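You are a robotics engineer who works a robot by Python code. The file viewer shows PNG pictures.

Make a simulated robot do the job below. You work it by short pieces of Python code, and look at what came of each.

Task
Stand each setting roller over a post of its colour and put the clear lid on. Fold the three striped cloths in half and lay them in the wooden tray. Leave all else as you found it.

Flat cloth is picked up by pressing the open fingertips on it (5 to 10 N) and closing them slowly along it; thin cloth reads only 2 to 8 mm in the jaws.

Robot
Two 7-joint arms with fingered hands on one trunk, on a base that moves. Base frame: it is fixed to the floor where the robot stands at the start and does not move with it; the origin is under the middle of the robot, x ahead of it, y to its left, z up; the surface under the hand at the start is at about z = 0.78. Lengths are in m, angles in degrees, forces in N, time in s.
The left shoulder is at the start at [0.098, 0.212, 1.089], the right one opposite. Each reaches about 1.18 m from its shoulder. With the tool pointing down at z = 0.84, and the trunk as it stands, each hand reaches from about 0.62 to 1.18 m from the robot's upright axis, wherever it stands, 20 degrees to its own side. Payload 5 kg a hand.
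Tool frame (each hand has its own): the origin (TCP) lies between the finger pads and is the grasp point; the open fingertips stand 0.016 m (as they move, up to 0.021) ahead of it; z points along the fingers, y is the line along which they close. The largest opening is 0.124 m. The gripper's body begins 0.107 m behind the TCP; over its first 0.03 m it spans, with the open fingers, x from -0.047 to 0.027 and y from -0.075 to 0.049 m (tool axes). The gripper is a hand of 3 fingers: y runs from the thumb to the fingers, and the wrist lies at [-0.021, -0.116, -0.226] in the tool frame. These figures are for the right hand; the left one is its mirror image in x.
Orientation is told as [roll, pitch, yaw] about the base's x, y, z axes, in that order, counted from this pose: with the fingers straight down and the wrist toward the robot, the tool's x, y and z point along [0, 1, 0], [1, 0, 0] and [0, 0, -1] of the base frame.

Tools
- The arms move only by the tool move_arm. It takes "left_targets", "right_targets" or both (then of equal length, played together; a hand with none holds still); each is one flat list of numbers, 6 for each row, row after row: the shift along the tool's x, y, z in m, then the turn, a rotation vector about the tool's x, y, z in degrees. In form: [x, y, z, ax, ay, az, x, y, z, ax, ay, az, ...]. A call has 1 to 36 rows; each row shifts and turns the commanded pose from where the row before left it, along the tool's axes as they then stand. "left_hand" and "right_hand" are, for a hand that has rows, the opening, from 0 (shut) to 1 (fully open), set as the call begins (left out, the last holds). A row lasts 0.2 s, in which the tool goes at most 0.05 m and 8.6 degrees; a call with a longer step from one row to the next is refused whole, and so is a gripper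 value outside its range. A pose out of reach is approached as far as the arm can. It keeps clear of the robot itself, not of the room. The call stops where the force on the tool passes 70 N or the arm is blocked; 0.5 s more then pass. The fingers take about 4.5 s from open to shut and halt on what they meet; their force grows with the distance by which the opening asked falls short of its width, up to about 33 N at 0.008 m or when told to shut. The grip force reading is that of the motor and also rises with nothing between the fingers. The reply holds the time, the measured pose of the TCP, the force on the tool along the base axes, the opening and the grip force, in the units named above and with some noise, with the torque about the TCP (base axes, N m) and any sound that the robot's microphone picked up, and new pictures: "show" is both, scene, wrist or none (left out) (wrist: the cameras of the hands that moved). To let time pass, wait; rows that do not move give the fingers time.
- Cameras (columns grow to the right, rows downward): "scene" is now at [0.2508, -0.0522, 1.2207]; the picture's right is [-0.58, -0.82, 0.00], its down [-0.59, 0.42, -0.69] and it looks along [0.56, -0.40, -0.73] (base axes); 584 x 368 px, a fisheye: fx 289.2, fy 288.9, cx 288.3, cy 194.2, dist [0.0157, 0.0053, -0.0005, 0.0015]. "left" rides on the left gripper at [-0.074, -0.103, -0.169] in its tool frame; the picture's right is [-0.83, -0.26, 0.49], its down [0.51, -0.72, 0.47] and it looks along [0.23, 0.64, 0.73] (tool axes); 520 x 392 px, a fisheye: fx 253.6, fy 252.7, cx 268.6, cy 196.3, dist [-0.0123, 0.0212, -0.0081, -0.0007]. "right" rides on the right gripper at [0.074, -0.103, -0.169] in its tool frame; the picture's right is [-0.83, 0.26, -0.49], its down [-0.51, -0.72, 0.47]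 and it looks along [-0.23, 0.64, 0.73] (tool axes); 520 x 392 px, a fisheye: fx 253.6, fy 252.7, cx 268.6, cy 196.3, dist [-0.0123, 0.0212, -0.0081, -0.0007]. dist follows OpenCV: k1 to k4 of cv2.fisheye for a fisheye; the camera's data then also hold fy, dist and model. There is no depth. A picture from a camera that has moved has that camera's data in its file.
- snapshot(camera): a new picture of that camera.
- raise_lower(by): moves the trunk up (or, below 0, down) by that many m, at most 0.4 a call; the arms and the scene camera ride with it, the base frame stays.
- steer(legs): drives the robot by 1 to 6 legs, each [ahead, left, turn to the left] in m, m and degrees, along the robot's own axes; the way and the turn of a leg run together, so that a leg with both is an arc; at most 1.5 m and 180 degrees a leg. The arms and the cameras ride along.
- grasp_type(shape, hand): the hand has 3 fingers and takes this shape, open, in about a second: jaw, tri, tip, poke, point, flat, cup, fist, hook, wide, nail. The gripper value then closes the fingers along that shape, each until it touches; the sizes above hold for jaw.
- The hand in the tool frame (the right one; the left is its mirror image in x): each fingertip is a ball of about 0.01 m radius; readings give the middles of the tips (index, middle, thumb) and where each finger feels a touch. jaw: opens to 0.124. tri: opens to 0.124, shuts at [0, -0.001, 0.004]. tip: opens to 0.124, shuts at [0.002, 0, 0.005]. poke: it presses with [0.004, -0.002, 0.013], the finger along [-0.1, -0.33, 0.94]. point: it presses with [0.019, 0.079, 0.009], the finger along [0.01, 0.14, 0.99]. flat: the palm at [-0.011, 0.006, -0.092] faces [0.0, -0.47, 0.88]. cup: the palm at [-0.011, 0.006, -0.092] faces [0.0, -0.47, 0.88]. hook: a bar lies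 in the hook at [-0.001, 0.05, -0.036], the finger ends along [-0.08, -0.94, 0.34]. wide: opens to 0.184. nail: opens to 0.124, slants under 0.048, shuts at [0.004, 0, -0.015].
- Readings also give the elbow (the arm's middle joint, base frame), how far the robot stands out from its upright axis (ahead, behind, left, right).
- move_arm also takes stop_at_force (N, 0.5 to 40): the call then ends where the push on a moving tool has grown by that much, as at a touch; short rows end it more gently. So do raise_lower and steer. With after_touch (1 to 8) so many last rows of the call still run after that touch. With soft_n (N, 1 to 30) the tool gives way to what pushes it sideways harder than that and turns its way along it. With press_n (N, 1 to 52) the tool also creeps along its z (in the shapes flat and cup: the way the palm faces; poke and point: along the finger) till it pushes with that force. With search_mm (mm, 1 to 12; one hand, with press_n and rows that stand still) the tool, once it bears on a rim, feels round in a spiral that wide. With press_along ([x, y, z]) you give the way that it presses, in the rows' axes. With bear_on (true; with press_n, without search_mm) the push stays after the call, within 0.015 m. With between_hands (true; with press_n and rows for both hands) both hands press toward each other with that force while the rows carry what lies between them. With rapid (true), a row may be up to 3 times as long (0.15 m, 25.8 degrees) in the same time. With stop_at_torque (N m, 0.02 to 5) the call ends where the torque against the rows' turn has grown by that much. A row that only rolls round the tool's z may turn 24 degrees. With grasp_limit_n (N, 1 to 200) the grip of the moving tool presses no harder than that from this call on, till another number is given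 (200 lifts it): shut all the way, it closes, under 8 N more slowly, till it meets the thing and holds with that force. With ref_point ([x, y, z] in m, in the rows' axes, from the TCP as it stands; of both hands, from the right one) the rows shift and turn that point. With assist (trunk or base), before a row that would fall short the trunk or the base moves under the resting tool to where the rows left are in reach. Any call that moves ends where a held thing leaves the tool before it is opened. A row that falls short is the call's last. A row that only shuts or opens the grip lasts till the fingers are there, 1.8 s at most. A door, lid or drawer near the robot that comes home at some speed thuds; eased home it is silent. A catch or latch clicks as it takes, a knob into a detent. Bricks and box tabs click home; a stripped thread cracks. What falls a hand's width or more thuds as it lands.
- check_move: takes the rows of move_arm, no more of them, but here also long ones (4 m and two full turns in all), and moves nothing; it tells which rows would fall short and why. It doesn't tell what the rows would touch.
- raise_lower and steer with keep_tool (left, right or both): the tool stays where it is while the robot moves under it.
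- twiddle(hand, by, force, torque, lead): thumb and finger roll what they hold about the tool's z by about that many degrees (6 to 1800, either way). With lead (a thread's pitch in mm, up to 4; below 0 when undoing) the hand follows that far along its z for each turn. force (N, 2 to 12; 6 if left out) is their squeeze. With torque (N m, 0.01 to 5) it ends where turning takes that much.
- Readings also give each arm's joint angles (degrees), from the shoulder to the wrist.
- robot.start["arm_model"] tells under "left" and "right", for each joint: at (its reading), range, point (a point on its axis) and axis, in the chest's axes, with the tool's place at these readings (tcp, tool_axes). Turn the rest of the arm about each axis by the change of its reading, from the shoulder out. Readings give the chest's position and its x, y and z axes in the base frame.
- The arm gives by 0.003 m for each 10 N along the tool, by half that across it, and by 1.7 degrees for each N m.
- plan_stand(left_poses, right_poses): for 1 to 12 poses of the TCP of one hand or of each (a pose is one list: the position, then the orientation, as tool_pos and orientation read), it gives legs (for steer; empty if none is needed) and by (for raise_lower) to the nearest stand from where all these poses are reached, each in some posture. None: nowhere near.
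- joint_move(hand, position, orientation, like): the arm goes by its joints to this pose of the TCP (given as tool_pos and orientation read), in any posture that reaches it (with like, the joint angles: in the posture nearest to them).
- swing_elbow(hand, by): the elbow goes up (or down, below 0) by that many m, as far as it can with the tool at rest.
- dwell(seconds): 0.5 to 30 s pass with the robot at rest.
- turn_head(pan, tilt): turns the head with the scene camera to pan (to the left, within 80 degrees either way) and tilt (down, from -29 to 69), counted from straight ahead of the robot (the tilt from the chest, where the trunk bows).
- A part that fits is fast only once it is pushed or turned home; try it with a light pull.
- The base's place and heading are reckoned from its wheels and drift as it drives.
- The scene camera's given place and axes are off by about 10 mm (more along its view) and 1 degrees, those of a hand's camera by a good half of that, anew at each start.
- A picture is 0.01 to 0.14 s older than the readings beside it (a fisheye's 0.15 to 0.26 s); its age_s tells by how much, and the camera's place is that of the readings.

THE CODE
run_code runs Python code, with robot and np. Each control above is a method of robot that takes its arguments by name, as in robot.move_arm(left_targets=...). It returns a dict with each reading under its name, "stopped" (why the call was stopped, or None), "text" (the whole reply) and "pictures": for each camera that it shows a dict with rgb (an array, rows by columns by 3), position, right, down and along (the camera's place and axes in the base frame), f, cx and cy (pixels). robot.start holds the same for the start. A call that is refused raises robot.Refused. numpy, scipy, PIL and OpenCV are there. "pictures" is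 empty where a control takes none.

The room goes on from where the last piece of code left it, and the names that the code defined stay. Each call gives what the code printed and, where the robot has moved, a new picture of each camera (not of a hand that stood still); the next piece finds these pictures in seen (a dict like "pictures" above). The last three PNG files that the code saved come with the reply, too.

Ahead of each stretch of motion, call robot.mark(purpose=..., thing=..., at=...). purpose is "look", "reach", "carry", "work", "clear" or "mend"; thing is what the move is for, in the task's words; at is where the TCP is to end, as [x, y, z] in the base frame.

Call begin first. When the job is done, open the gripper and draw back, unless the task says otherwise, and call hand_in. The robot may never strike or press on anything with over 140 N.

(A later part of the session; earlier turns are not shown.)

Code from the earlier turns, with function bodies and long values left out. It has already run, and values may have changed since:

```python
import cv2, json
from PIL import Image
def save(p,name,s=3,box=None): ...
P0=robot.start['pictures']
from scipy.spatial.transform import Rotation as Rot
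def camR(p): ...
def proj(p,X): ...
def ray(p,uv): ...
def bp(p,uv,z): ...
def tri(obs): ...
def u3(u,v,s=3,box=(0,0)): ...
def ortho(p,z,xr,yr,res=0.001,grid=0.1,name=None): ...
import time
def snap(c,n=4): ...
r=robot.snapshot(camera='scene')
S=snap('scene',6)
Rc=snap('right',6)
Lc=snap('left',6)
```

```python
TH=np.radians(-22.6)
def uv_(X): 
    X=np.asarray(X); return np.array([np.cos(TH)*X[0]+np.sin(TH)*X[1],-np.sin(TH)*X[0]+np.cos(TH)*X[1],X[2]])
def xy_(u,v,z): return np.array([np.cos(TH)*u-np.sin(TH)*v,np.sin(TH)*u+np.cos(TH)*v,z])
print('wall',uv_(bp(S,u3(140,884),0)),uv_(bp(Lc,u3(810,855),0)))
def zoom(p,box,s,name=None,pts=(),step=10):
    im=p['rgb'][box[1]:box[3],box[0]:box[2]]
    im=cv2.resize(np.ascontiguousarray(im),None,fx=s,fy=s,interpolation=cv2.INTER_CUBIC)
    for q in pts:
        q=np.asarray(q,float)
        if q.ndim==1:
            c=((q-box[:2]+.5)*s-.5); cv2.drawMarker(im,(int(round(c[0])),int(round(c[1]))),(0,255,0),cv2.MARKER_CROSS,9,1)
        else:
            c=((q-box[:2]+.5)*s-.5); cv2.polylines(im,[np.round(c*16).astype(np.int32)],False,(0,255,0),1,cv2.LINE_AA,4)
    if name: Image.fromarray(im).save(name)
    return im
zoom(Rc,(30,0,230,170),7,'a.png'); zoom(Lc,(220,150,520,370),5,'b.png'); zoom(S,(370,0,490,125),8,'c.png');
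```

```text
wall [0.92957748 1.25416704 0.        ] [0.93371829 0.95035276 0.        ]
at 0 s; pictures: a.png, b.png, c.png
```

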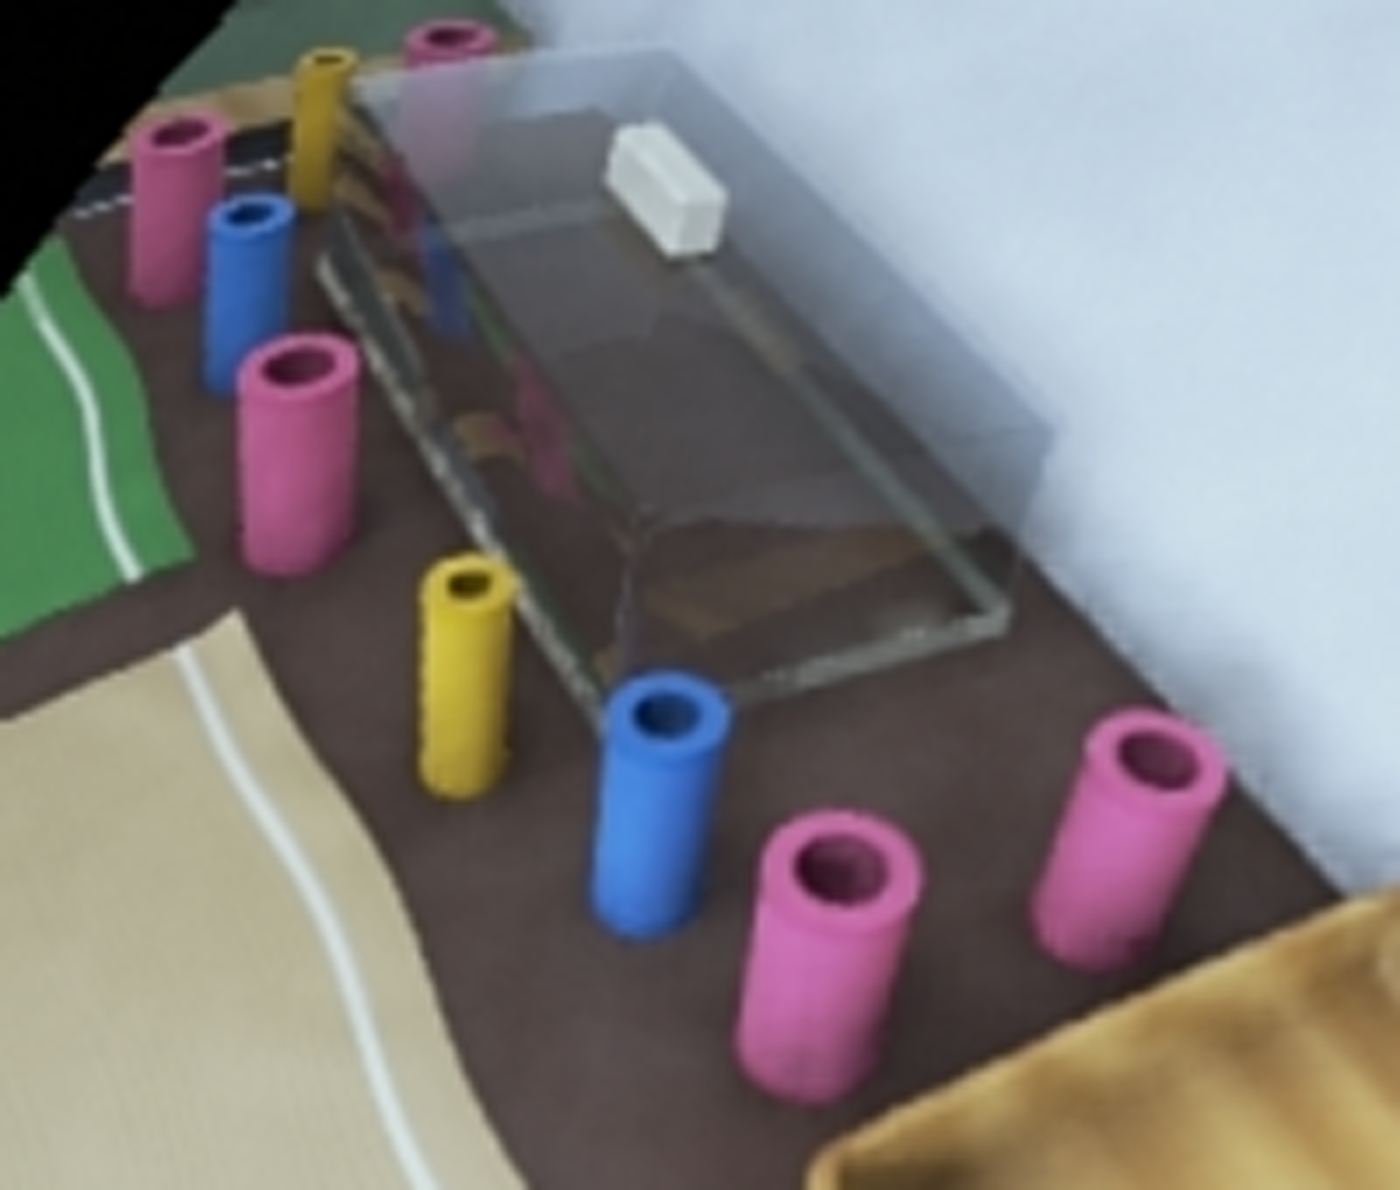

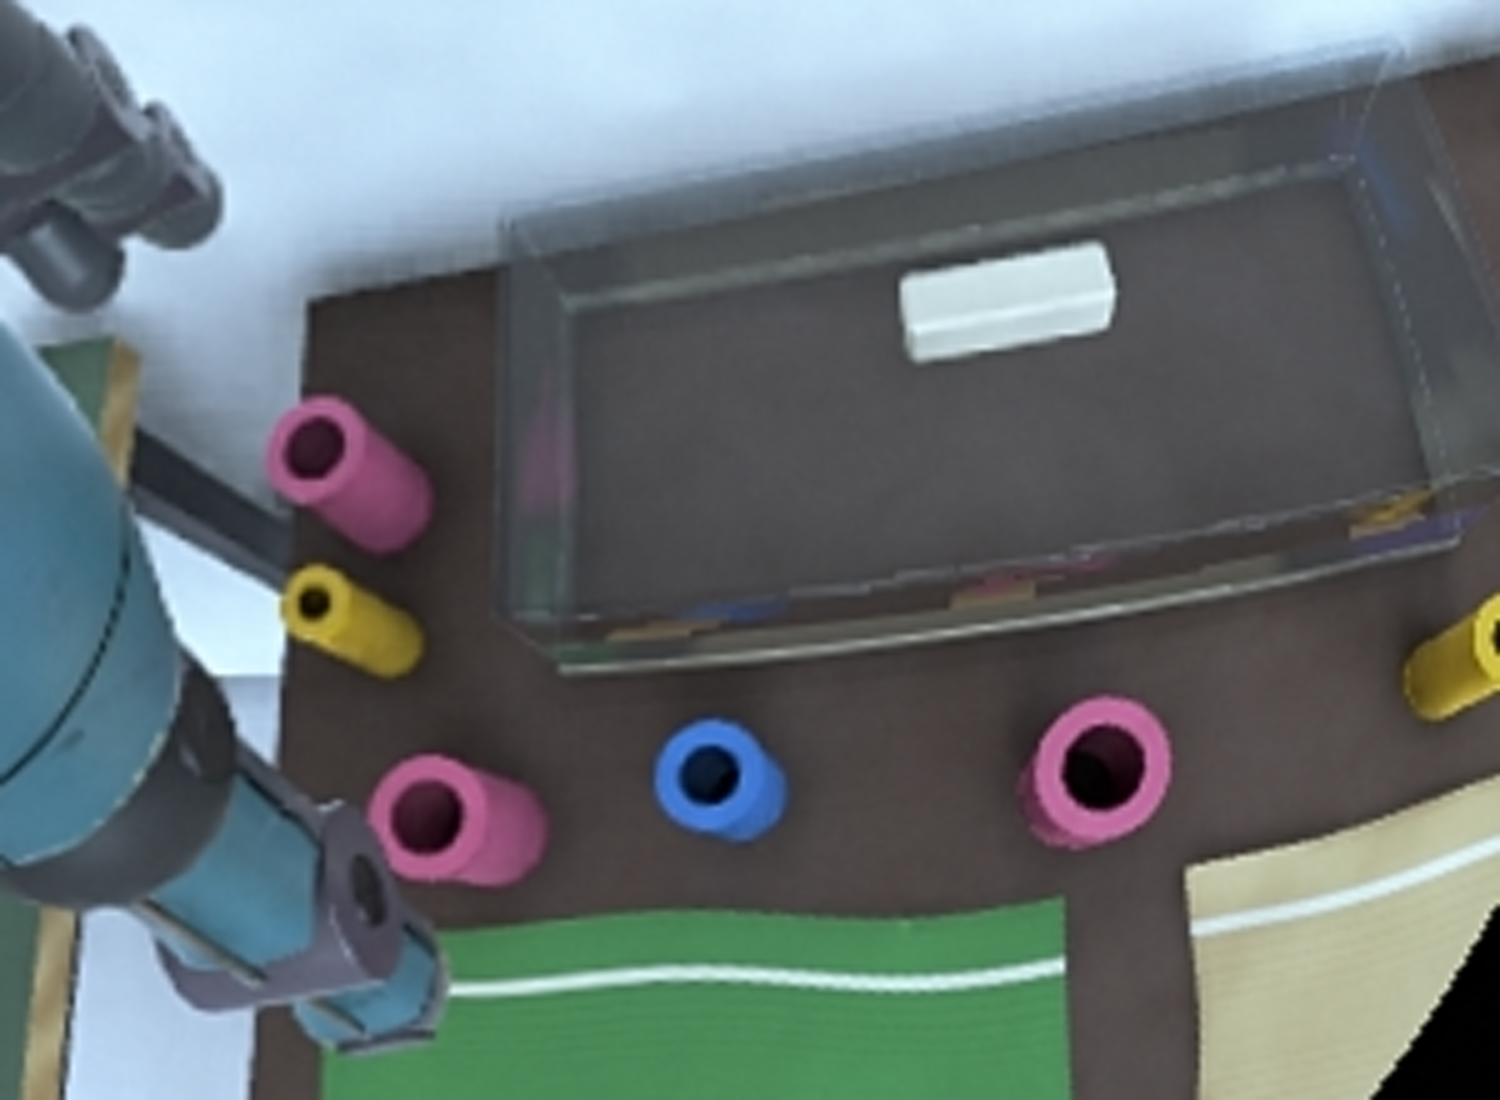

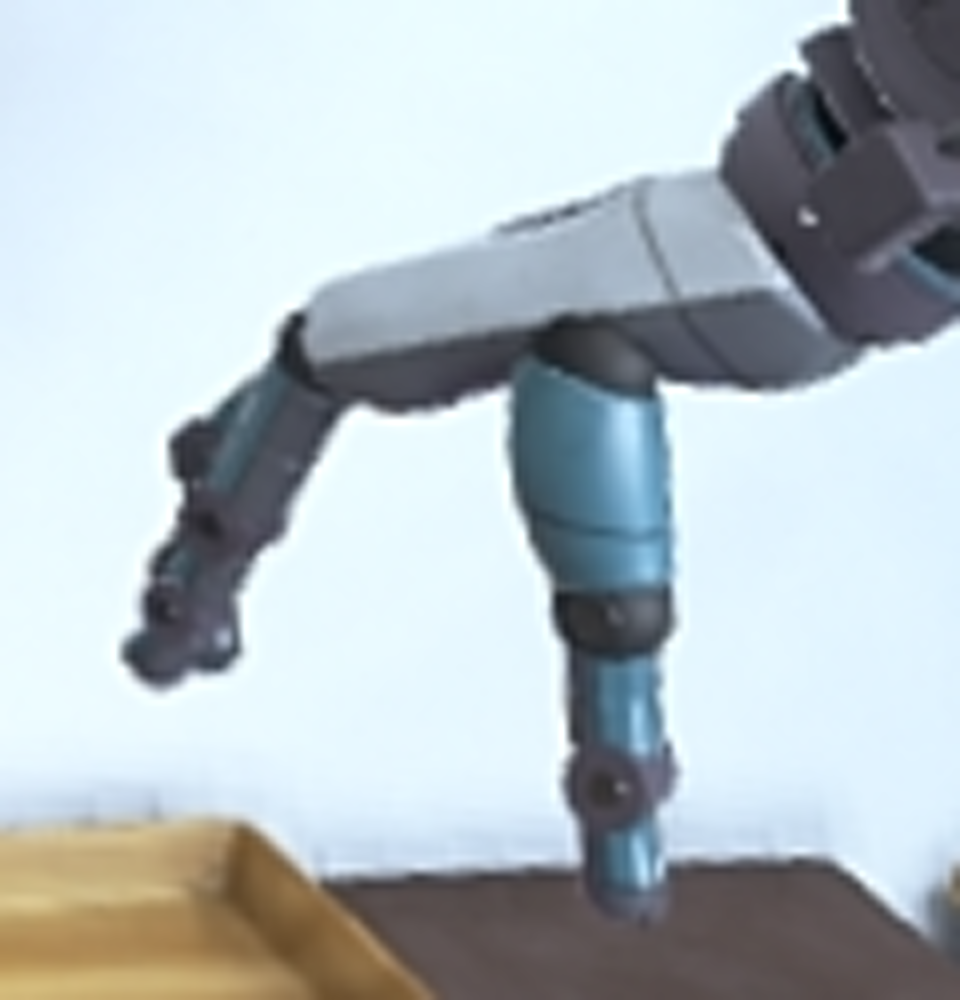

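```python
from scipy.optimize import least_squares
R0=np.array([[0,1,0],[1,0,0],[0,0,-1.]]).T
def Rori(o): return Rot.from_euler('xyz',o,degrees=True).as_matrix()@R0
def oriR(R): return Rot.from_matrix(R@R0.T).as_euler('xyz',degrees=True)
ST=dict(robot.start)
def pose(h,st=None):
    st=st or ST
    return np.array(st[h+'_tool_pos'],float),Rori(st[h+'_orientation'])
CAL={c:np.zeros(6) for c in ('scene','left','right')}
def corr(p,d):
    q=dict(p); R=camR(p); u,_,vt=np.linalg.svd(R); R=u@vt
    q['position']=np.asarray(p['position'])+R.T@d[:3]
    R2=Rot.from_rotvec(d[3:]).as_matrix().T@R
    q['right'],q['down'],q['along']=R2
    return q
VIEWS={'S0':('scene',S),'R0':('right',Rc),'L0':('left',Lc)}
OBS=[]
def add(view,box,s,d):
    for n,(a,b) in d.items(): OBS.append((view,n,u3(a,b,s,box)))
add('S0',(70,100),8,dict(P5=(190,456),Y3=(148,563),P4=(203,699),B3=(470,623),P3=(837,577),Y2=(1305,470),gTR=(871,831),bTL=(1004,792)))
add('S0',(220,90),8,dict(P2=(513,220),P1=(575,393),B2=(353,452),bTR=(719,743),pTL=(809,727),pTR=(1557,592)))
add('S0',(430,130),10,dict(B1=(151,186),Y1=(276,428)))
add('R0',(30,0),7,dict(P4=(179,132),Y3=(327,60),P5=(450,37),B3=(251,214),P3=(300,366),Y2=(469,582),B2=(667,712),P1=(842,869),P2=(1156,757),gTR=(195,553),bTL=(238,608)))
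add('R0',(0,0),3,dict(B1=(780,1057),Y1=(606,1165),pTL=(358,568),pTR=(675,939),bTR=(329,531)))
add('L0',(220,150),5,dict(P5=(315,448),Y3=(314,602),P4=(426,817),B3=(710,774),P3=(1103,766),gTR=(1064,897),bTL=(1184,866)))
for h in ('left','right'):
    p,R=pose(h)
    T=[p+R@np.array(t) for t in ST[h+'_fingertips']]
    print(h,'scene',proj(S,T).round(1),'own',proj(Rc if h=='right' else Lc,T).round(1))
print(u3(624,882,8,(370,0)),u3(210,640,8,(370,0)),u3(160,650,8,(370,0)),u3(60,125,8,(70,100)))
print(u3(848,555),u3(907,590),u3(718,1020),u3(75,265,5,(220,150)),u3(185,205,5,(220,150)))
ROL=['P1','P2','P3','P4','P5','B1','B2','B3','Y1','Y2','Y3']; FLAT=['gTR','bTL','bTR','pTL','pTR']
def BA(verbose=True,extra=None,vs=0.002):
    names=sorted({n for _,n,_ in OBS}); vn=list(VIEWS); cams=list(CAL)
    X0=[]
    for n in names:
        ob=[(corr(VIEWS[v][1],CAL[VIEWS[v][0]]),uv) for v,m,uv in OBS if m==n]
        X0.append(tri(ob)[0] if len(ob)>1 else bp(*ob[0],0.85))
    x0=np.r_[np.concatenate([CAL[c] for c in cams]),np.zeros(6*len(vn)),np.ravel(X0),0.85,0.785]
    def unpack(x):
        cal={c:x[6*i:6*i+6] for i,c in enumerate(cams)}
        dv={v:x[18+6*i:24+6*i] for i,v in enumerate(vn)}
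        k=18+6*len(vn); P={n:x[k+3*i:k+3*i+3] for i,n in enumerate(names)}
        return cal,dv,P
    def cams_(cal,dv):
        C={}
        for v in vn:
            q=corr(VIEWS[v][1],cal[VIEWS[v][0]]+np.r_[0,0,0,dv[v][3:]]); q['position']=q['position']+dv[v][:3]; C[v]=q
        return C
    byv={v:[(n,uv) for w,n,uv in OBS if w==v] for v in vn}
    def f(x):
        cal,dv,P=unpack(x); C=cams_(cal,dv); r=[]
        for v in vn:
            if byv[v]: r.append(((proj(C[v],[P[n] for n,_ in byv[v]])-[uv for _,uv in byv[v]])/0.35).ravel())
        for v,X,uv,sg in FIX:
            r.append((proj(C[v],X+(dv[v][:3] if VIEWS[v][0]!='scene' else 0))-uv)/sg)
        for c in cams:
            k=1 if c=='scene' else .6
            r.append(cal[c]/(k*np.r_[.006,.006,.01,.012,.012,.012]))
        for v in vn: r.append(dv[v]/np.r_[vs,vs,vs,.002,.002,.002])
        r.append([(P[n][2]-x[-2])/.0004 for n in ROL if n in P]); r.append([(P[n][2]-x[-1])/.002 for n in FLAT if n in P])
        r.append([(x[-1]-0.783)/0.006])
        if extra: r.append(extra(P))
        return np.concatenate(r)
    s=least_squares(f,x0,loss='soft_l1',x_scale=0.01)
    cal,dv,P=unpack(s.x); C=cams_(cal,dv)
    if verbose:
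        for c in cams: print(c,(cal[c][:3]*1000).round(1),np.degrees(cal[c][3:]).round(2))
        for v in vn:
            if byv[v]:
                e=proj(C[v],[P[n] for n,_ in byv[v]])-[uv for _,uv in byv[v]]; i=np.argmax(np.abs(e).max(1))
                print(v,(dv[v][:3]*1000).round(1),'rms',np.sqrt((e**2).mean()).round(2),'worst',byv[v][i][0],e[i].round(1))
        print('ztop,zflat',s.x[-2:].round(4))
    return cal,dv,P,C
FIX=[]
cal,dv,PT,CV=BA()
for n in PT: print(n,PT[n].round(4),uv_(PT[n]).round(3))
for h in ('left','right'):
    p,R=pose(h)
    T=[p+R@np.array(t) for t in ST[h+'_fingertips']]
    print(h,'scene',proj(CV['S0'],T).round(1),'own',proj(CV['R0'] if h=='right' else CV['L0'],T).round(1))
```

```text
left scene [[ 78.7  84.6]
 [ 68.4  89.6]
 [ 73.6 110.2]] own [[254.6 183.9]
 [235.2 196.4]
 [290.1 329.5]]
right scene [[385.9  77.4]
 [391.8  76.4]
 [443.6 106.2]] own [[284.  184.4]
 [301.6 196.5]
 [248.8 328.9]]
[447.5625 109.8125] [395.8125  79.5625] [389.5625  80.8125] [ 77.0625 115.1875]
[282.33333333 184.66666667] [302.         196.33333333] [239.         339.66666667] [234.6 202.6] [256.6 190.6]
scene [-1.4 -1.3 -6.9] [ 0.18 -0.64  0.53]
left [ 0.  -0.9  2.1] [ 0.07  0.05 -0.25]
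right [-1.3  2.4  2.3] [-0.42 -0.44 -0.09]
S0 [0.  0.2 0.3] rms 0.14 worst P5 [-0.3 -0.1]
R0 [-0.4 -0.1 -0.7] rms 0.08 worst P2 [0.1 0.2]
L0 [ 0.3 -0.1 -0. ] rms 0.08 worst bTL [ 0.  -0.2]
ztop,zflat [0.8494 0.788 ]
B1 [ 0.4482 -0.639   0.8493] [ 0.659 -0.418  0.849]
B2 [ 0.6925 -0.2906  0.8495] [ 0.751 -0.002  0.849]
B3 [ 0.788  -0.0015  0.8494] [0.728 0.301 0.849]
P1 [ 0.6789 -0.3554  0.8494] [ 0.763 -0.067  0.849]
P2 [ 0.7661 -0.3935  0.8495] [ 0.858 -0.069  0.85 ]
P3 [ 0.7365 -0.0968  0.8493] [0.717 0.194 0.849]
P4 [0.8119 0.0795 0.8494] [0.719 0.385 0.849]
P5 [0.9435 0.073  0.8494] [0.843 0.43  0.849]
Y1 [ 0.3816 -0.5838  0.8494] [ 0.577 -0.392  0.849]
Y2 [ 0.6964 -0.2167  0.8494] [0.726 0.068 0.849]
Y3 [0.8925 0.0911 0.8494] [0.789 0.427 0.849]
bTL [ 0.6963 -0.1141  0.7907] [0.687 0.162 0.791]
bTR [ 0.593  -0.3411  0.7883] [ 0.679 -0.087  0.788]
gTR [ 0.7075 -0.0776  0.7884] [0.683 0.2   0.788]
pTL [ 0.5852 -0.3668  0.7863] [ 0.681 -0.114  0.786]
pTR [ 0.4934 -0.5973  0.7875] [ 0.685 -0.362  0.788]
left scene [[ 83.5  89.2]
 [ 73.3  94.2]
 [ 79.3 114.9]] own [[254.3 185.3]
 [234.7 197.7]
 [289.5 333. ]]
right scene [[387.6  79.1]
 [393.4  78. ]
 [445.  107.1]] own [[287.9 179.2]
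 [305.6 191.7]
 [252.5 325.1]]
at 0 s; pictures: none, as the robot has not moved
```

```python
def ballc(p,X,r=0.01):
    d=X-p['position']; D=np.linalg.norm(d); d=d/D; a=np.cross(d,[0.3,0.5,1]); a/=np.linalg.norm(a); b=np.cross(d,a)
    t=np.linspace(0,2*np.pi,40)[:,None]
    return proj(p,X+r*(a*np.cos(t)+b*np.sin(t)))
def tips(h,st=None):
    st=st or ST; p,R=pose(h,st); return [p+R@np.array(t) for t in st[h+'_fingertips']]
TR=tips('right'); TL=tips('left')
a=zoom(Rc,(265,160,325,220),10,pts=[ballc(Rc,t) for t in TR]); b=zoom(Lc,(212,165,272,225),10,pts=[ballc(Lc,t) for t in TL])
c=zoom(Rc,(215,300,275,360),10,pts=[ballc(Rc,t) for t in TR]); d=zoom(Lc,(262,305,322,365),10,pts=[ballc(Lc,t) for t in TL])
Image.fromarray(np.vstack([np.hstack([a,b]),np.hstack([c,d])])).save('a.png')
a=zoom(S,(380,55,460,125),10,pts=[ballc(CV['S0'],t) for t in TR]); b=zoom(S,(45,60,105,130),10,pts=[ballc(CV['S0'],t) for t in TL])
Image.fromarray(np.hstack([a,b])).save('b.png')
```

```text
at 0 s; pictures: a.png, b.png
```

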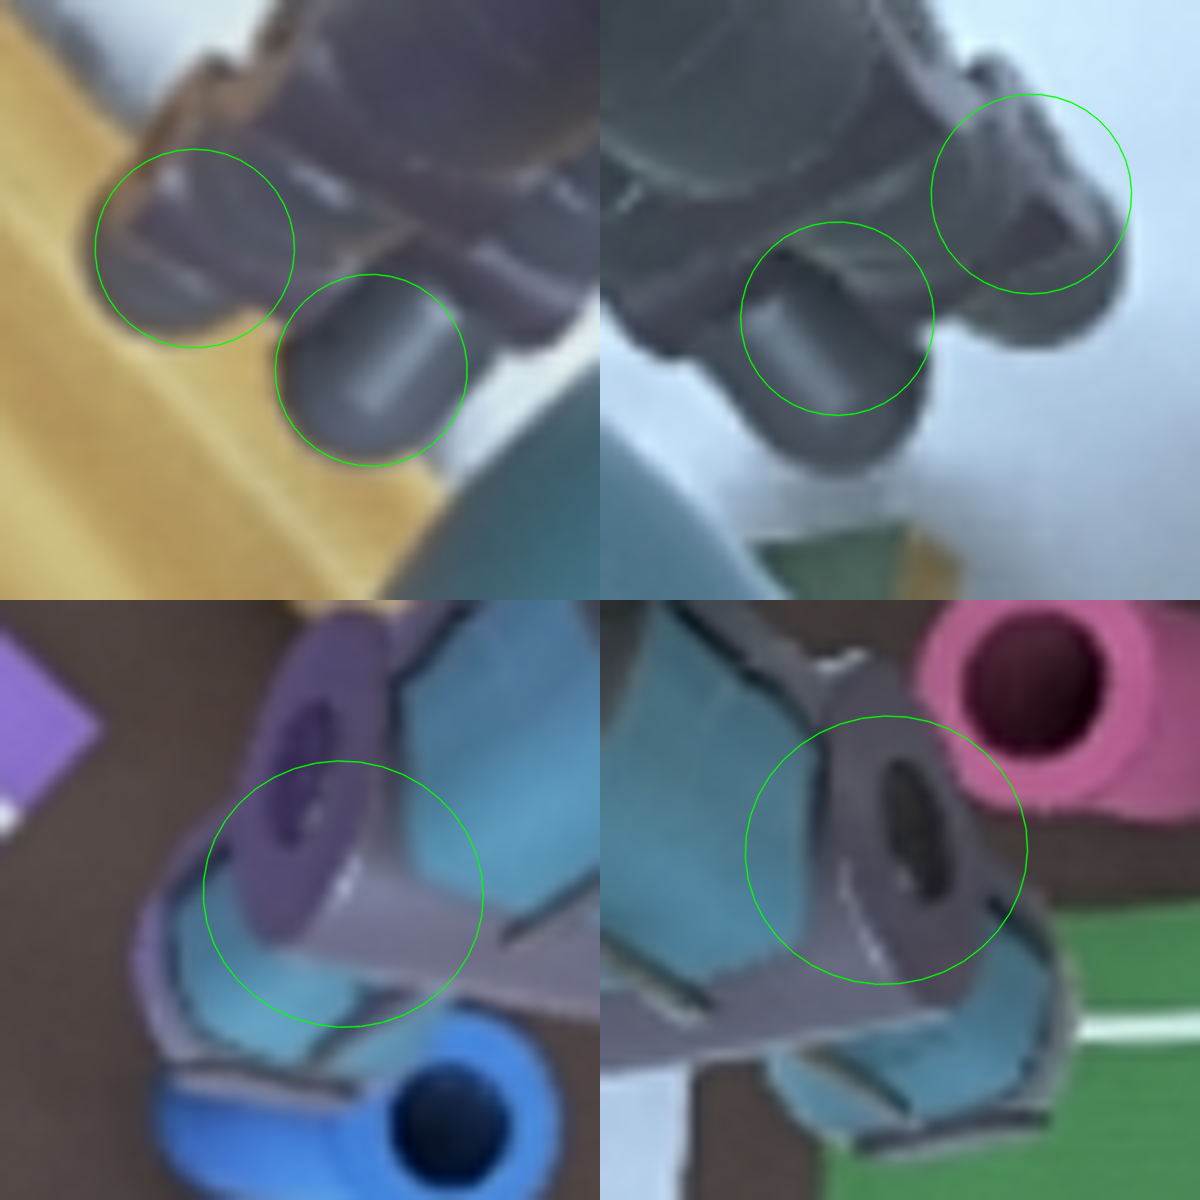

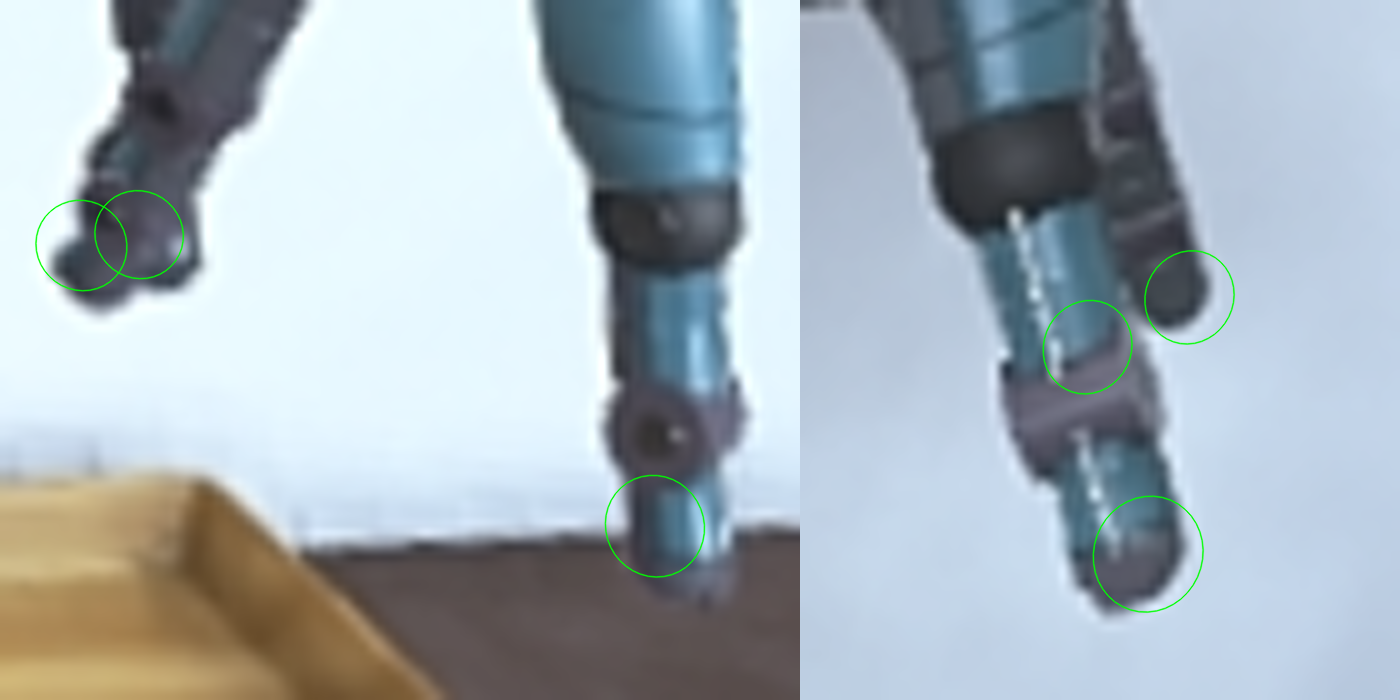

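```python
def BA(verbose=True,extra=None,vs=0.002):
    names=sorted({n for _,n,_ in OBS}); vn=list(VIEWS); cams=list(CAL)
    X0=[]
    for n in names:
        ob=[(corr(VIEWS[v][1],CAL[VIEWS[v][0]]),uv) for v,m,uv in OBS if m==n]
        X0.append(tri(ob)[0] if len(ob)>1 else bp(*ob[0],0.85))
    x0=np.r_[np.concatenate([CAL[c] for c in cams]),np.zeros(6*len(vn)),np.ravel(X0),0.85,0.785]
    def unpack(x):
        cal={c:x[6*i:6*i+6] for i,c in enumerate(cams)}
        dv={v:x[18+6*i:24+6*i] for i,v in enumerate(vn)}
        k=18+6*len(vn); P={n:x[k+3*i:k+3*i+3] for i,n in enumerate(names)}
        return cal,dv,P
    def cams_(cal,dv):
        C={}
        for v in vn:
            q=corr(VIEWS[v][1],cal[VIEWS[v][0]]+np.r_[0,0,0,dv[v][3:]]); q['position']=q['position']+dv[v][:3]; C[v]=q
        return C
    byv={v:[(n,uv) for w,n,uv in OBS if w==v] for v in vn}
    def f(x):
        cal,dv,P=unpack(x); C=cams_(cal,dv); r=[]
        for v in vn:
            if byv[v]: r.append(((proj(C[v],[P[n] for n,_ in byv[v]])-[uv for _,uv in byv[v]])/0.3).ravel())
        for v,X,uv,sg,w in FIX:
            if v==w: r.append((proj(corr(VIEWS[v][1],cal[VIEWS[v][0]]),X)-uv)/sg)
            else: r.append((proj(C[v],X+dv[w][:3])-uv)/sg)
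        for c in cams:
            k=1 if c=='scene' else .6
            r.append(cal[c]/(k*np.r_[.006,.006,.01,.012,.012,.012]))
        for v in vn: r.append(dv[v]/np.r_[vs,vs,vs,.003,.003,.003])
        r.append([(P[n][2]-x[-2])/.0004 for n in ROL if n in P]); r.append([(P[n][2]-x[-1])/.002 for n in FLAT if n in P])
        r.append([(x[-1]-0.783)/0.006])
        if extra: r.append(extra(P))
        return np.concatenate(r)
    s=least_squares(f,x0,loss='soft_l1',f_scale=2,x_scale=0.01)
    cal,dv,P=unpack(s.x); C=cams_(cal,dv)
    if verbose:
        for c in cams: print(c,(cal[c][:3]*1000).round(1),np.degrees(cal[c][3:]).round(2))
        for v in vn:
            if byv[v]:
                e=proj(C[v],[P[n] for n,_ in byv[v]])-[uv for _,uv in byv[v]]; i=np.argmax(np.abs(e).max(1))
                print(v,(dv[v][:3]*1000).round(1),np.degrees(dv[v][3:]).round(2),'rms',np.sqrt((e**2).mean()).round(2),'worst',byv[v][i][0],e[i].round(1))
        print('ztop,zflat',s.x[-2:].round(4))
    return cal,dv,P,C
FIX=[('R0',TR[0],(282.3,183.3),.7,'R0'),('R0',TR[1],(301.5,196.0),.7,'R0'),('L0',TL[0],(254.5,190),.7,'L0'),('L0',TL[1],(234.8,202.3),.7,'L0'),
('S0',TR[0],(389,81.7),.7,'R0'),('S0',TR[1],(395.3,79.3),.7,'R0'),('S0',TR[2],(447.7,110),1,'R0'),('S0',TL[0],(81.3,88.5),.7,'L0'),('S0',TL[2],(77.3,114.8),1,'L0')]
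cal,dv,PT,CV=BA(); CAL.update(cal)
for n in PT: print(n,PT[n].round(4),uv_(PT[n]).round(3))
C=CV['S0']
# posts: tip pixel and foot-centre pixel
pp={'p1':((675,360),(606,540)),'p2':((820,330),(752,502)),'p3':((948,304),(880,468)),'p4':((1065,280),(997,437)),'p5':((1170,258),(1102,410)),
'b1':((850,562),(745,730)),'b2':((968,527),(868,690)),'b3':((1075,495),(976,655)),'y1':((1170,476),(1072,622)),'y2':((1257,445),(1160,590)),'y3':((1338,420),(1244,562))}
for n,(t,b) in pp.items():
    B=bp(C,u3(*b,10,(430,130)),0.822); d=ray(C,u3(*t,10,(430,130))); o=C['position']
    s=np.dot(B[:2]-o[:2],d[:2])/np.dot(d[:2],d[:2]); print(n,uv_(B).round(3),(o+s*d).round(3))
for n,q,z in [('bl',(670,1040),.785),('far-l',(300,540),.785),('br',(1350,752),.785),('top-bl',(712,965),.81),('top-fl',(332,462),.81),('top-br',(1392,695),.81),('st-bl',(738,880),.822),('st-fl',(415,468),.822),('st-br',(1362,635),.822)]:
    print(n,uv_(bp(C,u3(*q,10,(430,130)),z)).round(3))
```

```text
scene [-1.8 -4.1 -1.5] [ 0.22 -0.72  0.5 ]
left [-0.6 -4.9  7.2] [ 0.28  0.09 -0.39]
right [ 2.9 -0.4  7.5] [-0.24 -0.31 -0.07]
S0 [0.3 0.  0.3] [ 0.01 -0.04  0.03] rms 0.13 worst P5 [-0.4 -0.2]
R0 [-0.9 -0.  -2.7] [-0.08 -0.07 -0.01] rms 0.09 worst P2 [0.1 0.2]
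L0 [0.6 0.  1.7] [-0.02  0.12 -0.07] rms 0.07 worst P5 [0.2 0.1]
ztop,zflat [0.8471 0.7857]
B1 [ 0.455  -0.6424  0.847 ] [ 0.667 -0.418  0.847]
B2 [ 0.6997 -0.2935  0.8472] [ 0.759 -0.002  0.847]
B3 [ 0.7957 -0.0033  0.847 ] [0.736 0.303 0.847]
P1 [ 0.6861 -0.3584  0.847 ] [ 0.771 -0.067  0.847]
P2 [ 0.7737 -0.3965  0.8473] [ 0.867 -0.069  0.847]
P3 [ 0.7438 -0.0993  0.8469] [0.725 0.194 0.847]
P4 [0.8197 0.0781 0.8471] [0.727 0.387 0.847]
P5 [0.9522 0.0717 0.847 ] [0.852 0.432 0.847]
Y1 [ 0.3882 -0.5871  0.8471] [ 0.584 -0.393  0.847]
Y2 [ 0.7036 -0.2194  0.8471] [0.734 0.068 0.847]
Y3 [0.9008 0.0899 0.847 ] [0.797 0.429 0.847]
bTL [ 0.7035 -0.1167  0.7883] [0.694 0.163 0.788]
bTR [ 0.6001 -0.3442  0.7859] [ 0.686 -0.087  0.786]
gTR [ 0.7148 -0.0801  0.786 ] [0.691 0.201 0.786]
pTL [ 0.5923 -0.37    0.7837] [ 0.689 -0.114  0.784]
pTR [ 0.5003 -0.6007  0.785 ] [ 0.693 -0.362  0.785]
p1 [ 0.553 -0.494  0.822] [ 0.327 -0.668  0.874]
p2 [ 0.553 -0.553  0.822] [ 0.305 -0.722  0.873]
p3 [ 0.554 -0.61   0.822] [ 0.284 -0.776  0.873]
p4 [ 0.555 -0.669  0.822] [ 0.261 -0.83   0.872]
p5 [ 0.555 -0.726  0.822] [ 0.239 -0.884  0.873]
b1 [ 0.492 -0.489  0.822] [ 0.267 -0.641  0.874]
b2 [ 0.492 -0.538  0.822] [ 0.249 -0.686  0.874]
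b3 [ 0.492 -0.586  0.822] [ 0.231 -0.73   0.874]
y1 [ 0.493 -0.632  0.822] [ 0.212 -0.773  0.872]
y2 [ 0.493 -0.68   0.822] [ 0.195 -0.817  0.873]
y3 [ 0.493 -0.728  0.822] [ 0.177 -0.862  0.873]
bl [ 0.444 -0.447  0.785]
far-l [ 0.601 -0.447  0.785]
br [ 0.445 -0.772  0.785]
top-bl [ 0.446 -0.444  0.81 ]
top-fl [ 0.603 -0.446  0.81 ]
top-br [ 0.445 -0.767  0.81 ]
st-bl [ 0.457 -0.454  0.822]
st-fl [ 0.586 -0.454  0.822]
st-br [ 0.459 -0.753  0.822]
at 0 s; pictures: none, as the robot has not moved
```

```python
from scipy.spatial.transform import Slerp
YT=-22.6
def Ry_(yaw,roll=0,pitch=0):
    # roll/pitch about the axes of the yawed frame
    return Rori([roll,pitch,yaw])
def rows_from(p,R,poses):
    out=[]
    for q,Q in poses:
        out+=list(R.T@(q-p))+list(np.degrees(Rot.from_matrix(R.T@Q).as_rotvec())); p,R=q,Q
    return [float(x) for x in out]
def dense(p,R,wps,rad=0.04):
    P=[np.array(p,float)]+[np.array(w[0],float) for w in wps]; Rs=[R]+[w[1] for w in wps]
    n=len(P); L=[np.linalg.norm(P[i+1]-P[i]) for i in range(n-1)]
    cut=[0]+[min(wps[i-1][2] if len(wps[i-1])>2 else rad,L[i-1]*.5,L[i]*.5) for i in range(1,n-1)]+[0]
    pts=[];ts=[]
    for i in range(n-1):
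        l=max(L[i],1e-9); a=cut[i]/l; b=1-cut[i+1]/l
        for t in np.linspace(a,b,40): pts.append(P[i]+(P[i+1]-P[i])*t); ts.append(i+t)
        if i<n-2 and cut[i+1]>0:
            a2=cut[i+1]/max(L[i+1],1e-9); A=P[i]+(P[i+1]-P[i])*b; B=P[i+1]+(P[i+2]-P[i+1])*a2
            for t in np.linspace(0,1,30)[1:-1]:
                pts.append((1-t)**2*A+2*t*(1-t)*P[i+1]+t*t*B); ts.append((1-t)**2*(i+b)+2*t*(1-t)*(i+1)+t*t*(i+1+a2))
    ts=np.clip(np.array(ts),0,n-1); return np.array(pts),ts,Slerp(np.arange(n),Rot.from_matrix(Rs))
def profile(n,e0=True,e1=True):
    w=np.ones(n)
    if n>=3:
        if e0: w[0]=.45
        if e1: w[-1]=.35
    if n>=6:
        if e0: w[1]=.8
        if e1: w[-2]=.7
    return w
def plan(p,R,wps,v=0.044,w=7.5,rad=0.04,n=None,e0=True,e1=True):
    pts,ts,sl=dense(p,R,wps,rad); rr=sl(ts)
    c=np.maximum(np.linalg.norm(np.diff(pts,axis=0),axis=1)/v,np.degrees((rr[:-1].inv()*rr[1:]).magnitude())/w)+1e-9
    s=np.r_[0,np.cumsum(c)]
    if n is None:
        n=1
        while profile(n,e0,e1).sum()<s[-1]: n+=1
    ww=profile(n,e0,e1); ss=np.cumsum(ww)/ww.sum()*s[-1]
    return [(np.array([np.interp(x,s,pts[:,k]) for k in range(3)]),sl(np.interp(x,s,ts)).as_matrix()) for x in ss]
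CMD={h:pose(h) for h in ('left','right')}
def chk(h,wps):
    r=robot.check_move(**{h+'_targets':rows_from(*CMD[h],[(np.array(w[0]),w[1]) for w in wps])}); print(r['text']); return r
def T(u,v,z,yaw=0,roll=0,pitch=0): return (xy_(u,v,z),Ry_(YT+yaw,roll,pitch))
chk('right',[T(.667,-.418,.83),T(.667,-.418,.95),T(.492,-.586,.95),T(.492,-.586,.865),T(.492,-.586,.95),T(.584,-.393,.95),T(.584,-.393,.83),T(.584,-.393,.95),T(.492,-.728,.95),T(.492,-.728,.865),T(.492,-.489,.865),T(.553,-.494,.865),T(.553,-.726,.865)])
chk('right',[T(.77,-.067,.95),T(.77,-.067,.83),T(.867,-.067,.83),T(.725,.194,.95,20),T(.725,.194,.83,20),T(.727,.387,.83,30),T(.852,.432,.83,30),T(.852,.432,.95,30),T(.84,.21,.9,0),T(.84,.21,1.02,0),T(.52,-.61,1.02,0),T(.52,-.61,.92,0)])
```

```text
right hand would fall short: row 2 (row 2: joint 2 at its end (1 is at the shoulder); short by 0.045 m and 0.0 degrees; another posture of the arm reaches the last pose; with assist the robot looks for a place from which the rows are in reach)
right fingertips at the last pose, as now bent (base frame): [[0.3, -0.902, 0.861], [0.292, -0.925, 0.86], [0.165, -0.855, 0.863]]
right hand would fall short: row 1, 2, 3, 4, 6, 7, 8, 9 (row 1: joint 2, 7 at its end (1 is at the shoulder); short by 0.219 m and 19.0 degrees; another posture of the arm reaches the last pose; with assist the robot looks for a place from which the rows are in reach)
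right fingertips at the last pose, as now bent (base frame): [[0.315, -0.782, 0.916], [0.306, -0.806, 0.915], [0.179, -0.736, 0.918]]
at 0 s; pictures: scene
```

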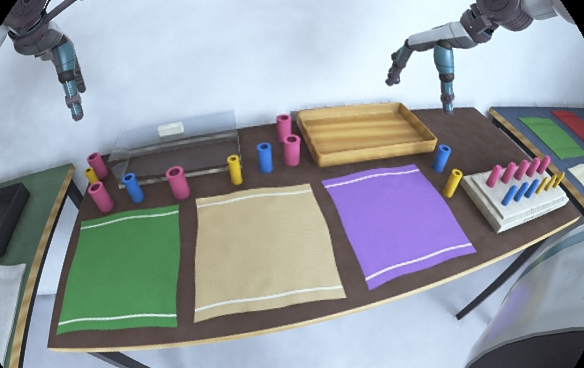

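```python
AM=robot.start['arm_model']
def rodr(a,t):
    K=np.array([[0,-a[2],a[1]],[a[2],0,-a[0]],[-a[1],a[0],0]]); return np.eye(3)+np.sin(t)*K+(1-np.cos(t))*K@K
for h in AM:
    m=AM[h]; m['A']=np.array(m['axis'])/np.linalg.norm(m['axis'],axis=1)[:,None]; m['P']=np.array(m['point']); m['lo'],m['hi']=np.array(m['range']).T
    u,_,vt=np.linalg.svd(np.array(m['tool_axes']).T); m['RT']=u@vt
def chest(st=None):
    st=st or ST; u,_,vt=np.linalg.svd(np.array(st['chest axes']).T); return np.array(st['chest position']),u@vt
def fk(h,q,ch):
    m=AM[h]; R=ch[1].copy(); t=ch[0].copy(); Ps=[];As=[]
    for i in range(7):
        Ps.append(R@m['P'][i]+t); As.append(R@m['A'][i])
        Q=rodr(m['A'][i],np.radians(q[i]-m['at'][i])); t=t+R@(m['P'][i]-Q@m['P'][i]); R=R@Q
    return R@np.array(m['tcp'])+t,R@m['RT'],np.array(Ps),np.array(As)
def ik(h,p,R,ch,q0,it=60,null=0.0):
    m=AM[h]; q=np.array(q0,float); mid=(m['lo']+m['hi'])/2; hr=(m['hi']-m['lo'])/2
    for k in range(it):
        x,Q,Ps,As=fk(h,q,ch); e=np.r_[p-x,0.3*Rot.from_matrix(R@Q.T).as_rotvec()]
        J=np.vstack([np.cross(As,x-Ps).T,0.3*As.T]); Ji=J.T@np.linalg.inv(J@J.T+1e-4*np.eye(6))
        dq=Ji@e
        if null and k<it-8: dq+=null*(np.eye(7)-Ji@J)@(-((q-mid)/hr)**5)
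        dq*=min(1,0.35/max(np.abs(dq).max(),1e-9)); q=np.clip(q+np.degrees(dq),m['lo'],m['hi'])
        if not null and np.linalg.norm(e)<2e-4: break
    x,Q,Ps,As=fk(h,q,ch); err=np.linalg.norm(np.r_[p-x,0.3*Rot.from_matrix(R@Q.T).as_rotvec()])
    return q,err,np.minimum(q-m['lo'],m['hi']-q).min(),Ps[3]
ch=chest()
print(fk('right',ST['right_joint angles'],ch)[0],fk('left',ST['left_joint angles'],ch)[0])
rng=np.random.default_rng(0)
def sols(h,p,R,ch,n=25):
    out=[]; m=AM[h]
    for i in range(n):
        q,e,mg,el=ik(h,p,R,ch,rng.uniform(m['lo'],m['hi']),null=0.3)
        if e<2e-3 and not any(np.abs(q-o[0]).max()<25 for o in out): out.append((q,mg,el))
    return sorted(out,key=lambda o:-o[1])
for nm,t in dict(B1=T(.667,-.418,.83),b1=T(.492,-.489,.865),y3=T(.492,-.728,.865),P1=T(.77,-.067,.83,10),P5=T(.852,.432,.83,40),lid=T(.84,.21,.89)).items():
    print(nm)
    for q,mg,el in sols('right',*t,ch): print('  ',q.round(0),round(mg),el.round(2))
```

```text
[ 0.52307694 -0.5604907   0.98459281] [0.83245692 0.0306749  1.03884395]
B1
   [ 132.    0.   98.  127.  -54.  -90. -108.] 17 [ 0.57 -0.25  1.14]
   [ -31.   59.   72.  127. -117.   67. -147.] 17 [-0.1  -0.64  0.99]
   [-16.  56.  65. 127.  61. -75.  28.] 17 [-0.08 -0.62  0.93]
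   [140.   2. 103. 127. 123.  84.  68.] 17 [ 0.56 -0.26  1.19]
   [  71.  125.  -64.  127. -118.   28. -121.] 17 [-0.03 -0.62  1.3 ]
   [ 85. 122. -71. 127.  65. -36.  52.] 17 [-0.06 -0.64  1.24]
   [ 52. 131. -57. 127.  47. -16.  82.] 16 [ 0.04 -0.59  1.38]
   [ 26. 145. -53. 127. 132.  16.  10.] 2 [ 0.19 -0.51  1.46]
   [  42.   28.   55.  127. -147.  115.  172.] 0 [ 0.16 -0.46  0.68]
b1
   [-25.  33.  86. 137.  75. -79.  11.] 7 [-0.23 -0.5   0.9 ]
   [149.  20.  93. 137. 109.  94.  44.] 7 [ 0.5  -0.41  1.26]
   [112. 146. -88. 137.  83. -42.  19.] 1 [-0.27 -0.51  1.18]
y3
   [-25.  38.  92. 104.  84. -79. -19.] 36 [-0.21 -0.53  0.92]
   [148.  44.  88. 104. 108.  95.  53.] 20 [ 0.39 -0.57  1.21]
   [ 143.   44.   88.  104.  -70.  -99. -125.] 16 [ 0.4  -0.57  1.18]
   [-24.  38.  93. 104. -97.  81. 161.] 11 [-0.21 -0.53  0.91]
   [ 11. 138. -94. 104.  83.  62.  50.] 9 [ 0.23 -0.56  1.39]
   [ 37. 139. -95. 104.  64.  42.  57.] 8 [ 0.09 -0.55  1.43]
   [ 72. 141. -94. 104.   4.  24. 102.] 6 [-0.11 -0.54  1.37]
   [122. 143. -90. 104. 105. -51. -21.] 4 [-0.26 -0.53  1.12]
P1
   [  -5.  117.   27.  125. -124.   53.  -96.] 19 [ 0.28 -0.63  1.24]
   [-13. 112.  38. 125.  56. -58.  79.] 19 [ 0.27 -0.65  1.2 ]
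   [ 114.   75.  -81.  125. -128.   73. -113.] 19 [ 0.25 -0.67  1.06]
   [ 86.  71. -49. 125.  50. -80.  61.] 19 [ 0.25 -0.66  0.99]
   [  65.    0.   20.  125.   -5. -115.  -12.] 0 [ 0.36 -0.22  0.69]
P5
   [114.  16. -74.  73.  53. -69.  38.] 39 [ 0.56 -0.31  1.  ]
   [ 128.   18.  -97.   73. -113.   56. -133.] 39 [ 0.57 -0.32  1.1 ]
lid
   [ 133.   37.  -96.   99. -122.   84.  -93.] 31 [ 0.5  -0.47  1.13]
   [126.  38. -86.  99.  53. -89.  83.] 26 [ 0.5  -0.47  1.09]
   [  81.  -10.   -4.   99.  156.  109. -164.] 6 [ 0.45 -0.13  0.78]
   [  81.   -5.   -8.   99.  -18. -111.   21.] 4 [ 0.46 -0.17  0.78]
   [-35. 145.  67.  99.  66. -74.  92.] 2 [ 0.49 -0.46  1.21]
   [ -32.  146.   63.   99. -112.   72.  -87.] 1 [ 0.49 -0.45  1.23]
at 0 s; pictures: none, as the robot has not moved
```

```python
def chest_at(u,v,hd,ch0=chest()):
    Rz=Rot.from_euler('z',YT+hd,degrees=True).as_matrix(); return xy_(u,v,0)+Rz@ch0[0],Rz@ch0[1]
keys=dict(b1=T(.492,-.489,.865),b1h=T(.492,-.489,.97),y3=T(.492,-.728,.865),y3h=T(.492,-.728,.97),p5=T(.553,-.726,.865),Y1=T(.584,-.393,.83),P1=T(.77,-.067,.83,15),P2=T(.867,-.067,.83,15),P4=T(.727,.387,.83,30),P5=T(.852,.432,.83,35),lid=T(.84,.21,.89),lidh=T(.82,.21,1.0),lidb=T(.52,-.61,1.02))
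res=[]
for u in (-.05,-.12,-.2,-.27):
  for v in (-.1,0,.1,.2):
    for hd in (-15,0):
        c=chest_at(u,v,hd); o={}
        for n,t in keys.items():
            q,e,mg,el=ik('right',*t,c,[110,45,-75,95,50,-70,60],it=30,null=0.3); o[n]=round(mg) if e<2e-3 else -round(e*1000)
        res.append((min(o.values()),u,v,hd,o))
for r in sorted(res,key=lambda r:-r[0])[:10]: print(r)
```

```text
(28, -0.05, 0.2, 0, {'b1': 36, 'b1h': 37, 'y3': 48, 'y3h': 46, 'p5': 52, 'Y1': 33, 'P1': 40, 'P2': 52, 'P4': 39, 'P5': 28, 'lid': 33, 'lidh': 28, 'lidb': 45})
(21, -0.12, 0.2, 0, {'b1': 42, 'b1h': 44, 'y3': 53, 'y3h': 42, 'p5': 47, 'Y1': 42, 'P1': 51, 'P2': 53, 'P4': 36, 'P5': 21, 'lid': 37, 'lidh': 31, 'lidb': 41})
(15, -0.05, 0.1, 0, {'b1': 23, 'b1h': 25, 'y3': 42, 'y3h': 43, 'p5': 49, 'Y1': 23, 'P1': 39, 'P2': 49, 'P4': 28, 'P5': 15, 'lid': 32, 'lidh': 28, 'lidb': 44})
(5, -0.05, 0.2, -15, {'b1': 39, 'b1h': 40, 'y3': 51, 'y3h': 40, 'p5': 49, 'Y1': 38, 'P1': 49, 'P2': 48, 'P4': 20, 'P5': 5, 'lid': 27, 'lidh': 28, 'lidb': 39})
(4, -0.12, 0.1, 0, {'b1': 30, 'b1h': 32, 'y3': 50, 'y3h': 49, 'p5': 58, 'Y1': 32, 'P1': 48, 'P2': 51, 'P4': 24, 'P5': 4, 'lid': 33, 'lidh': 31, 'lidb': 44})
(-34, -0.2, 0.2, 0, {'b1': 52, 'b1h': 49, 'y3': 42, 'y3h': 39, 'p5': 25, 'Y1': 53, 'P1': 53, 'P2': 46, 'P4': 30, 'P5': -34, 'lid': 34, 'lidh': 35, 'lidb': 38})
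(-48, -0.05, 0, 0, {'b1': 12, 'b1h': 14, 'y3': 38, 'y3h': 39, 'p5': 46, 'Y1': 16, 'P1': 40, 'P2': 46, 'P4': 15, 'P5': -48, 'lid': 26, 'lidh': 27, 'lidb': 32})
(-104, -0.2, 0.1, 0, {'b1': 40, 'b1h': 41, 'y3': 58, 'y3h': 45, 'p5': 54, 'Y1': 44, 'P1': 50, 'P2': 46, 'P4': 18, 'P5': -104, 'lid': 23, 'lidh': 25, 'lidb': 41})
(-119, -0.27, 0.2, 0, {'b1': 58, 'b1h': 46, 'y3': 18, 'y3h': 7, 'p5': -44, 'Y1': 57, 'P1': 54, 'P2': -27, 'P4': 23, 'P5': -119, 'lid': 18, 'lidh': 23, 'lidb': 38})
(-155, -0.05, 0.1, -15, {'b1': 27, 'b1h': 28, 'y3': 57, 'y3h': 45, 'p5': 55, 'Y1': 29, 'P1': 46, 'P2': 42, 'P4': 8, 'P5': -155, 'lid': 17, 'lidh': 18, 'lidb': 40})
at 0 s; pictures: none, as the robot has not moved
```

```python
Q0=[110,45,-75,95,50,-70,60]
def marg(h,t,c,q0=Q0):
    q,e,mg,el=ik(h,*t,c,q0,it=30,null=0.3); return round(mg) if e<2e-3 else -round(e*1000)
print(AM['left']['axis'],AM['right']['axis'])
for u,v in [(-.05,.15),(-.08,.15),(-.1,.17),(-.12,.15),(-.05,.2),(-.08,.2),(0,.22)]:
    c=chest_at(u,v,0); print(u,v,{n:marg('right',t,c) for n,t in keys.items()})
for u,v in [(-.1,.17),(-.2,.17),(-.2,0),(-.15,0),(-.15,-.1),(-.2,-.2)]:
    c=chest_at(u,v,0); o={}
    for n,(uu,vv,z) in dict(gN=(.45,.32,.8),gF=(.68,.32,.8),bN=(.45,.04,.8),bF=(.68,.04,.8),pN=(.45,-.24,.8),pH=(.56,-.24,1.0),tF=(.86,-.27,.83),tH=(.76,-.27,1.05)).items():
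        o[n]=(marg('left',T(uu,vv+.1,z,-12),c),marg('right',T(uu,vv-.1,z,12),c))
    print(u,v,o)
```

```text
[[0.0, -1.0, 0.0], [-0.56, 0.0, 0.8285], [-0.727, -0.4797, -0.4914], [0.6738, -0.3604, -0.6451], [-0.0413, 0.8532, -0.5199], [-0.2507, -0.5125, -0.8213], [-0.9553, -0.0066, 0.2957]] [[0.0, -1.0, 0.0], [-0.646, 0.0, -0.7633], [-0.6049, -0.61, 0.5119], [0.0494, 0.6129, 0.7886], [0.9972, -0.0752, -0.004], [0.0737, 0.9634, 0.2578], [0.9588, 0.0027, -0.284]]
-0.05 0.15 {'b1': 29, 'b1h': 31, 'y3': 45, 'y3h': 46, 'p5': 52, 'Y1': 28, 'P1': 39, 'P2': 50, 'P4': 33, 'P5': 22, 'lid': 33, 'lidh': 28, 'lidb': 45}
-0.08 0.15 {'b1': 32, 'b1h': 33, 'y3': 48, 'y3h': 48, 'p5': 56, 'Y1': 32, 'P1': 44, 'P2': 51, 'P4': 32, 'P5': 19, 'lid': 34, 'lidh': 29, 'lidb': 45}
-0.1 0.17 {'b1': 36, 'b1h': 38, 'y3': 52, 'y3h': 46, 'p5': 56, 'Y1': 36, 'P1': 48, 'P2': 52, 'P4': 34, 'P5': 19, 'lid': 36, 'lidh': 30, 'lidb': 44}
-0.12 0.15 {'b1': 36, 'b1h': 38, 'y3': 53, 'y3h': 46, 'p5': 56, 'Y1': 37, 'P1': 50, 'P2': 52, 'P4': 30, 'P5': 14, 'lid': 37, 'lidh': 31, 'lidb': 43}
-0.05 0.2 {'b1': 36, 'b1h': 37, 'y3': 48, 'y3h': 46, 'p5': 52, 'Y1': 33, 'P1': 40, 'P2': 52, 'P4': 39, 'P5': 28, 'lid': 33, 'lidh': 28, 'lidb': 45}
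-0.08 0.2 {'b1': 38, 'b1h': 40, 'y3': 49, 'y3h': 44, 'p5': 54, 'Y1': 37, 'P1': 45, 'P2': 52, 'P4': 38, 'P5': 25, 'lid': 35, 'lidh': 30, 'lidb': 44}
0 0.22 {'b1': 32, 'b1h': 33, 'y3': 45, 'y3h': 45, 'p5': 47, 'Y1': 30, 'P1': 33, 'P2': 49, 'P4': 39, 'P5': 33, 'lid': 31, 'lidh': 27, 'lidb': 42}
-0.1 0.17 {'gN': (1, 8), 'gF': (33, 36), 'bN': (6, 0), 'bF': (37, 33), 'pN': (21, 19), 'pH': (23, 34), 'tF': (3, 55), 'tH': (12, 36)}
-0.2 0.17 {'gN': (14, 20), 'gF': (50, 42), 'bN': (19, 14), 'bF': (42, 50), 'pN': (23, 30), 'pH': (22, 42), 'tF': (-135, -11), 'tH': (-88, 38)}
-0.2 0 {'gN': (23, 27), 'gF': (58, 28), 'bN': (13, 15), 'bF': (47, 44), 'pN': (27, 18), 'pH': (28, 35), 'tF': (11, 43), 'tH': (25, 38)}
-0.15 0 {'gN': (16, 24), 'gF': (49, 31), 'bN': (6, 8), 'bF': (40, 42), 'pN': (21, 11), 'pH': (27, 28), 'tF': (22, 55), 'tH': (30, 36)}
-0.15 -0.1 {'gN': (25, 21), 'gF': (57, 19), 'bN': (7, 13), 'bF': (41, 39), 'pN': (13, 7), 'pH': (27, 24), 'tF': (33, 53), 'tH': (32, 35)}
-0.2 -0.2 {'gN': (42, 10), 'gF': (58, -6), 'bN': (18, 27), 'bF': (53, 37), 'pN': (15, 13), 'pH': (30, 31), 'tF': (36, 47), 'tH': (35, 36)}
at 0 s; pictures: none, as the robot has not moved
```

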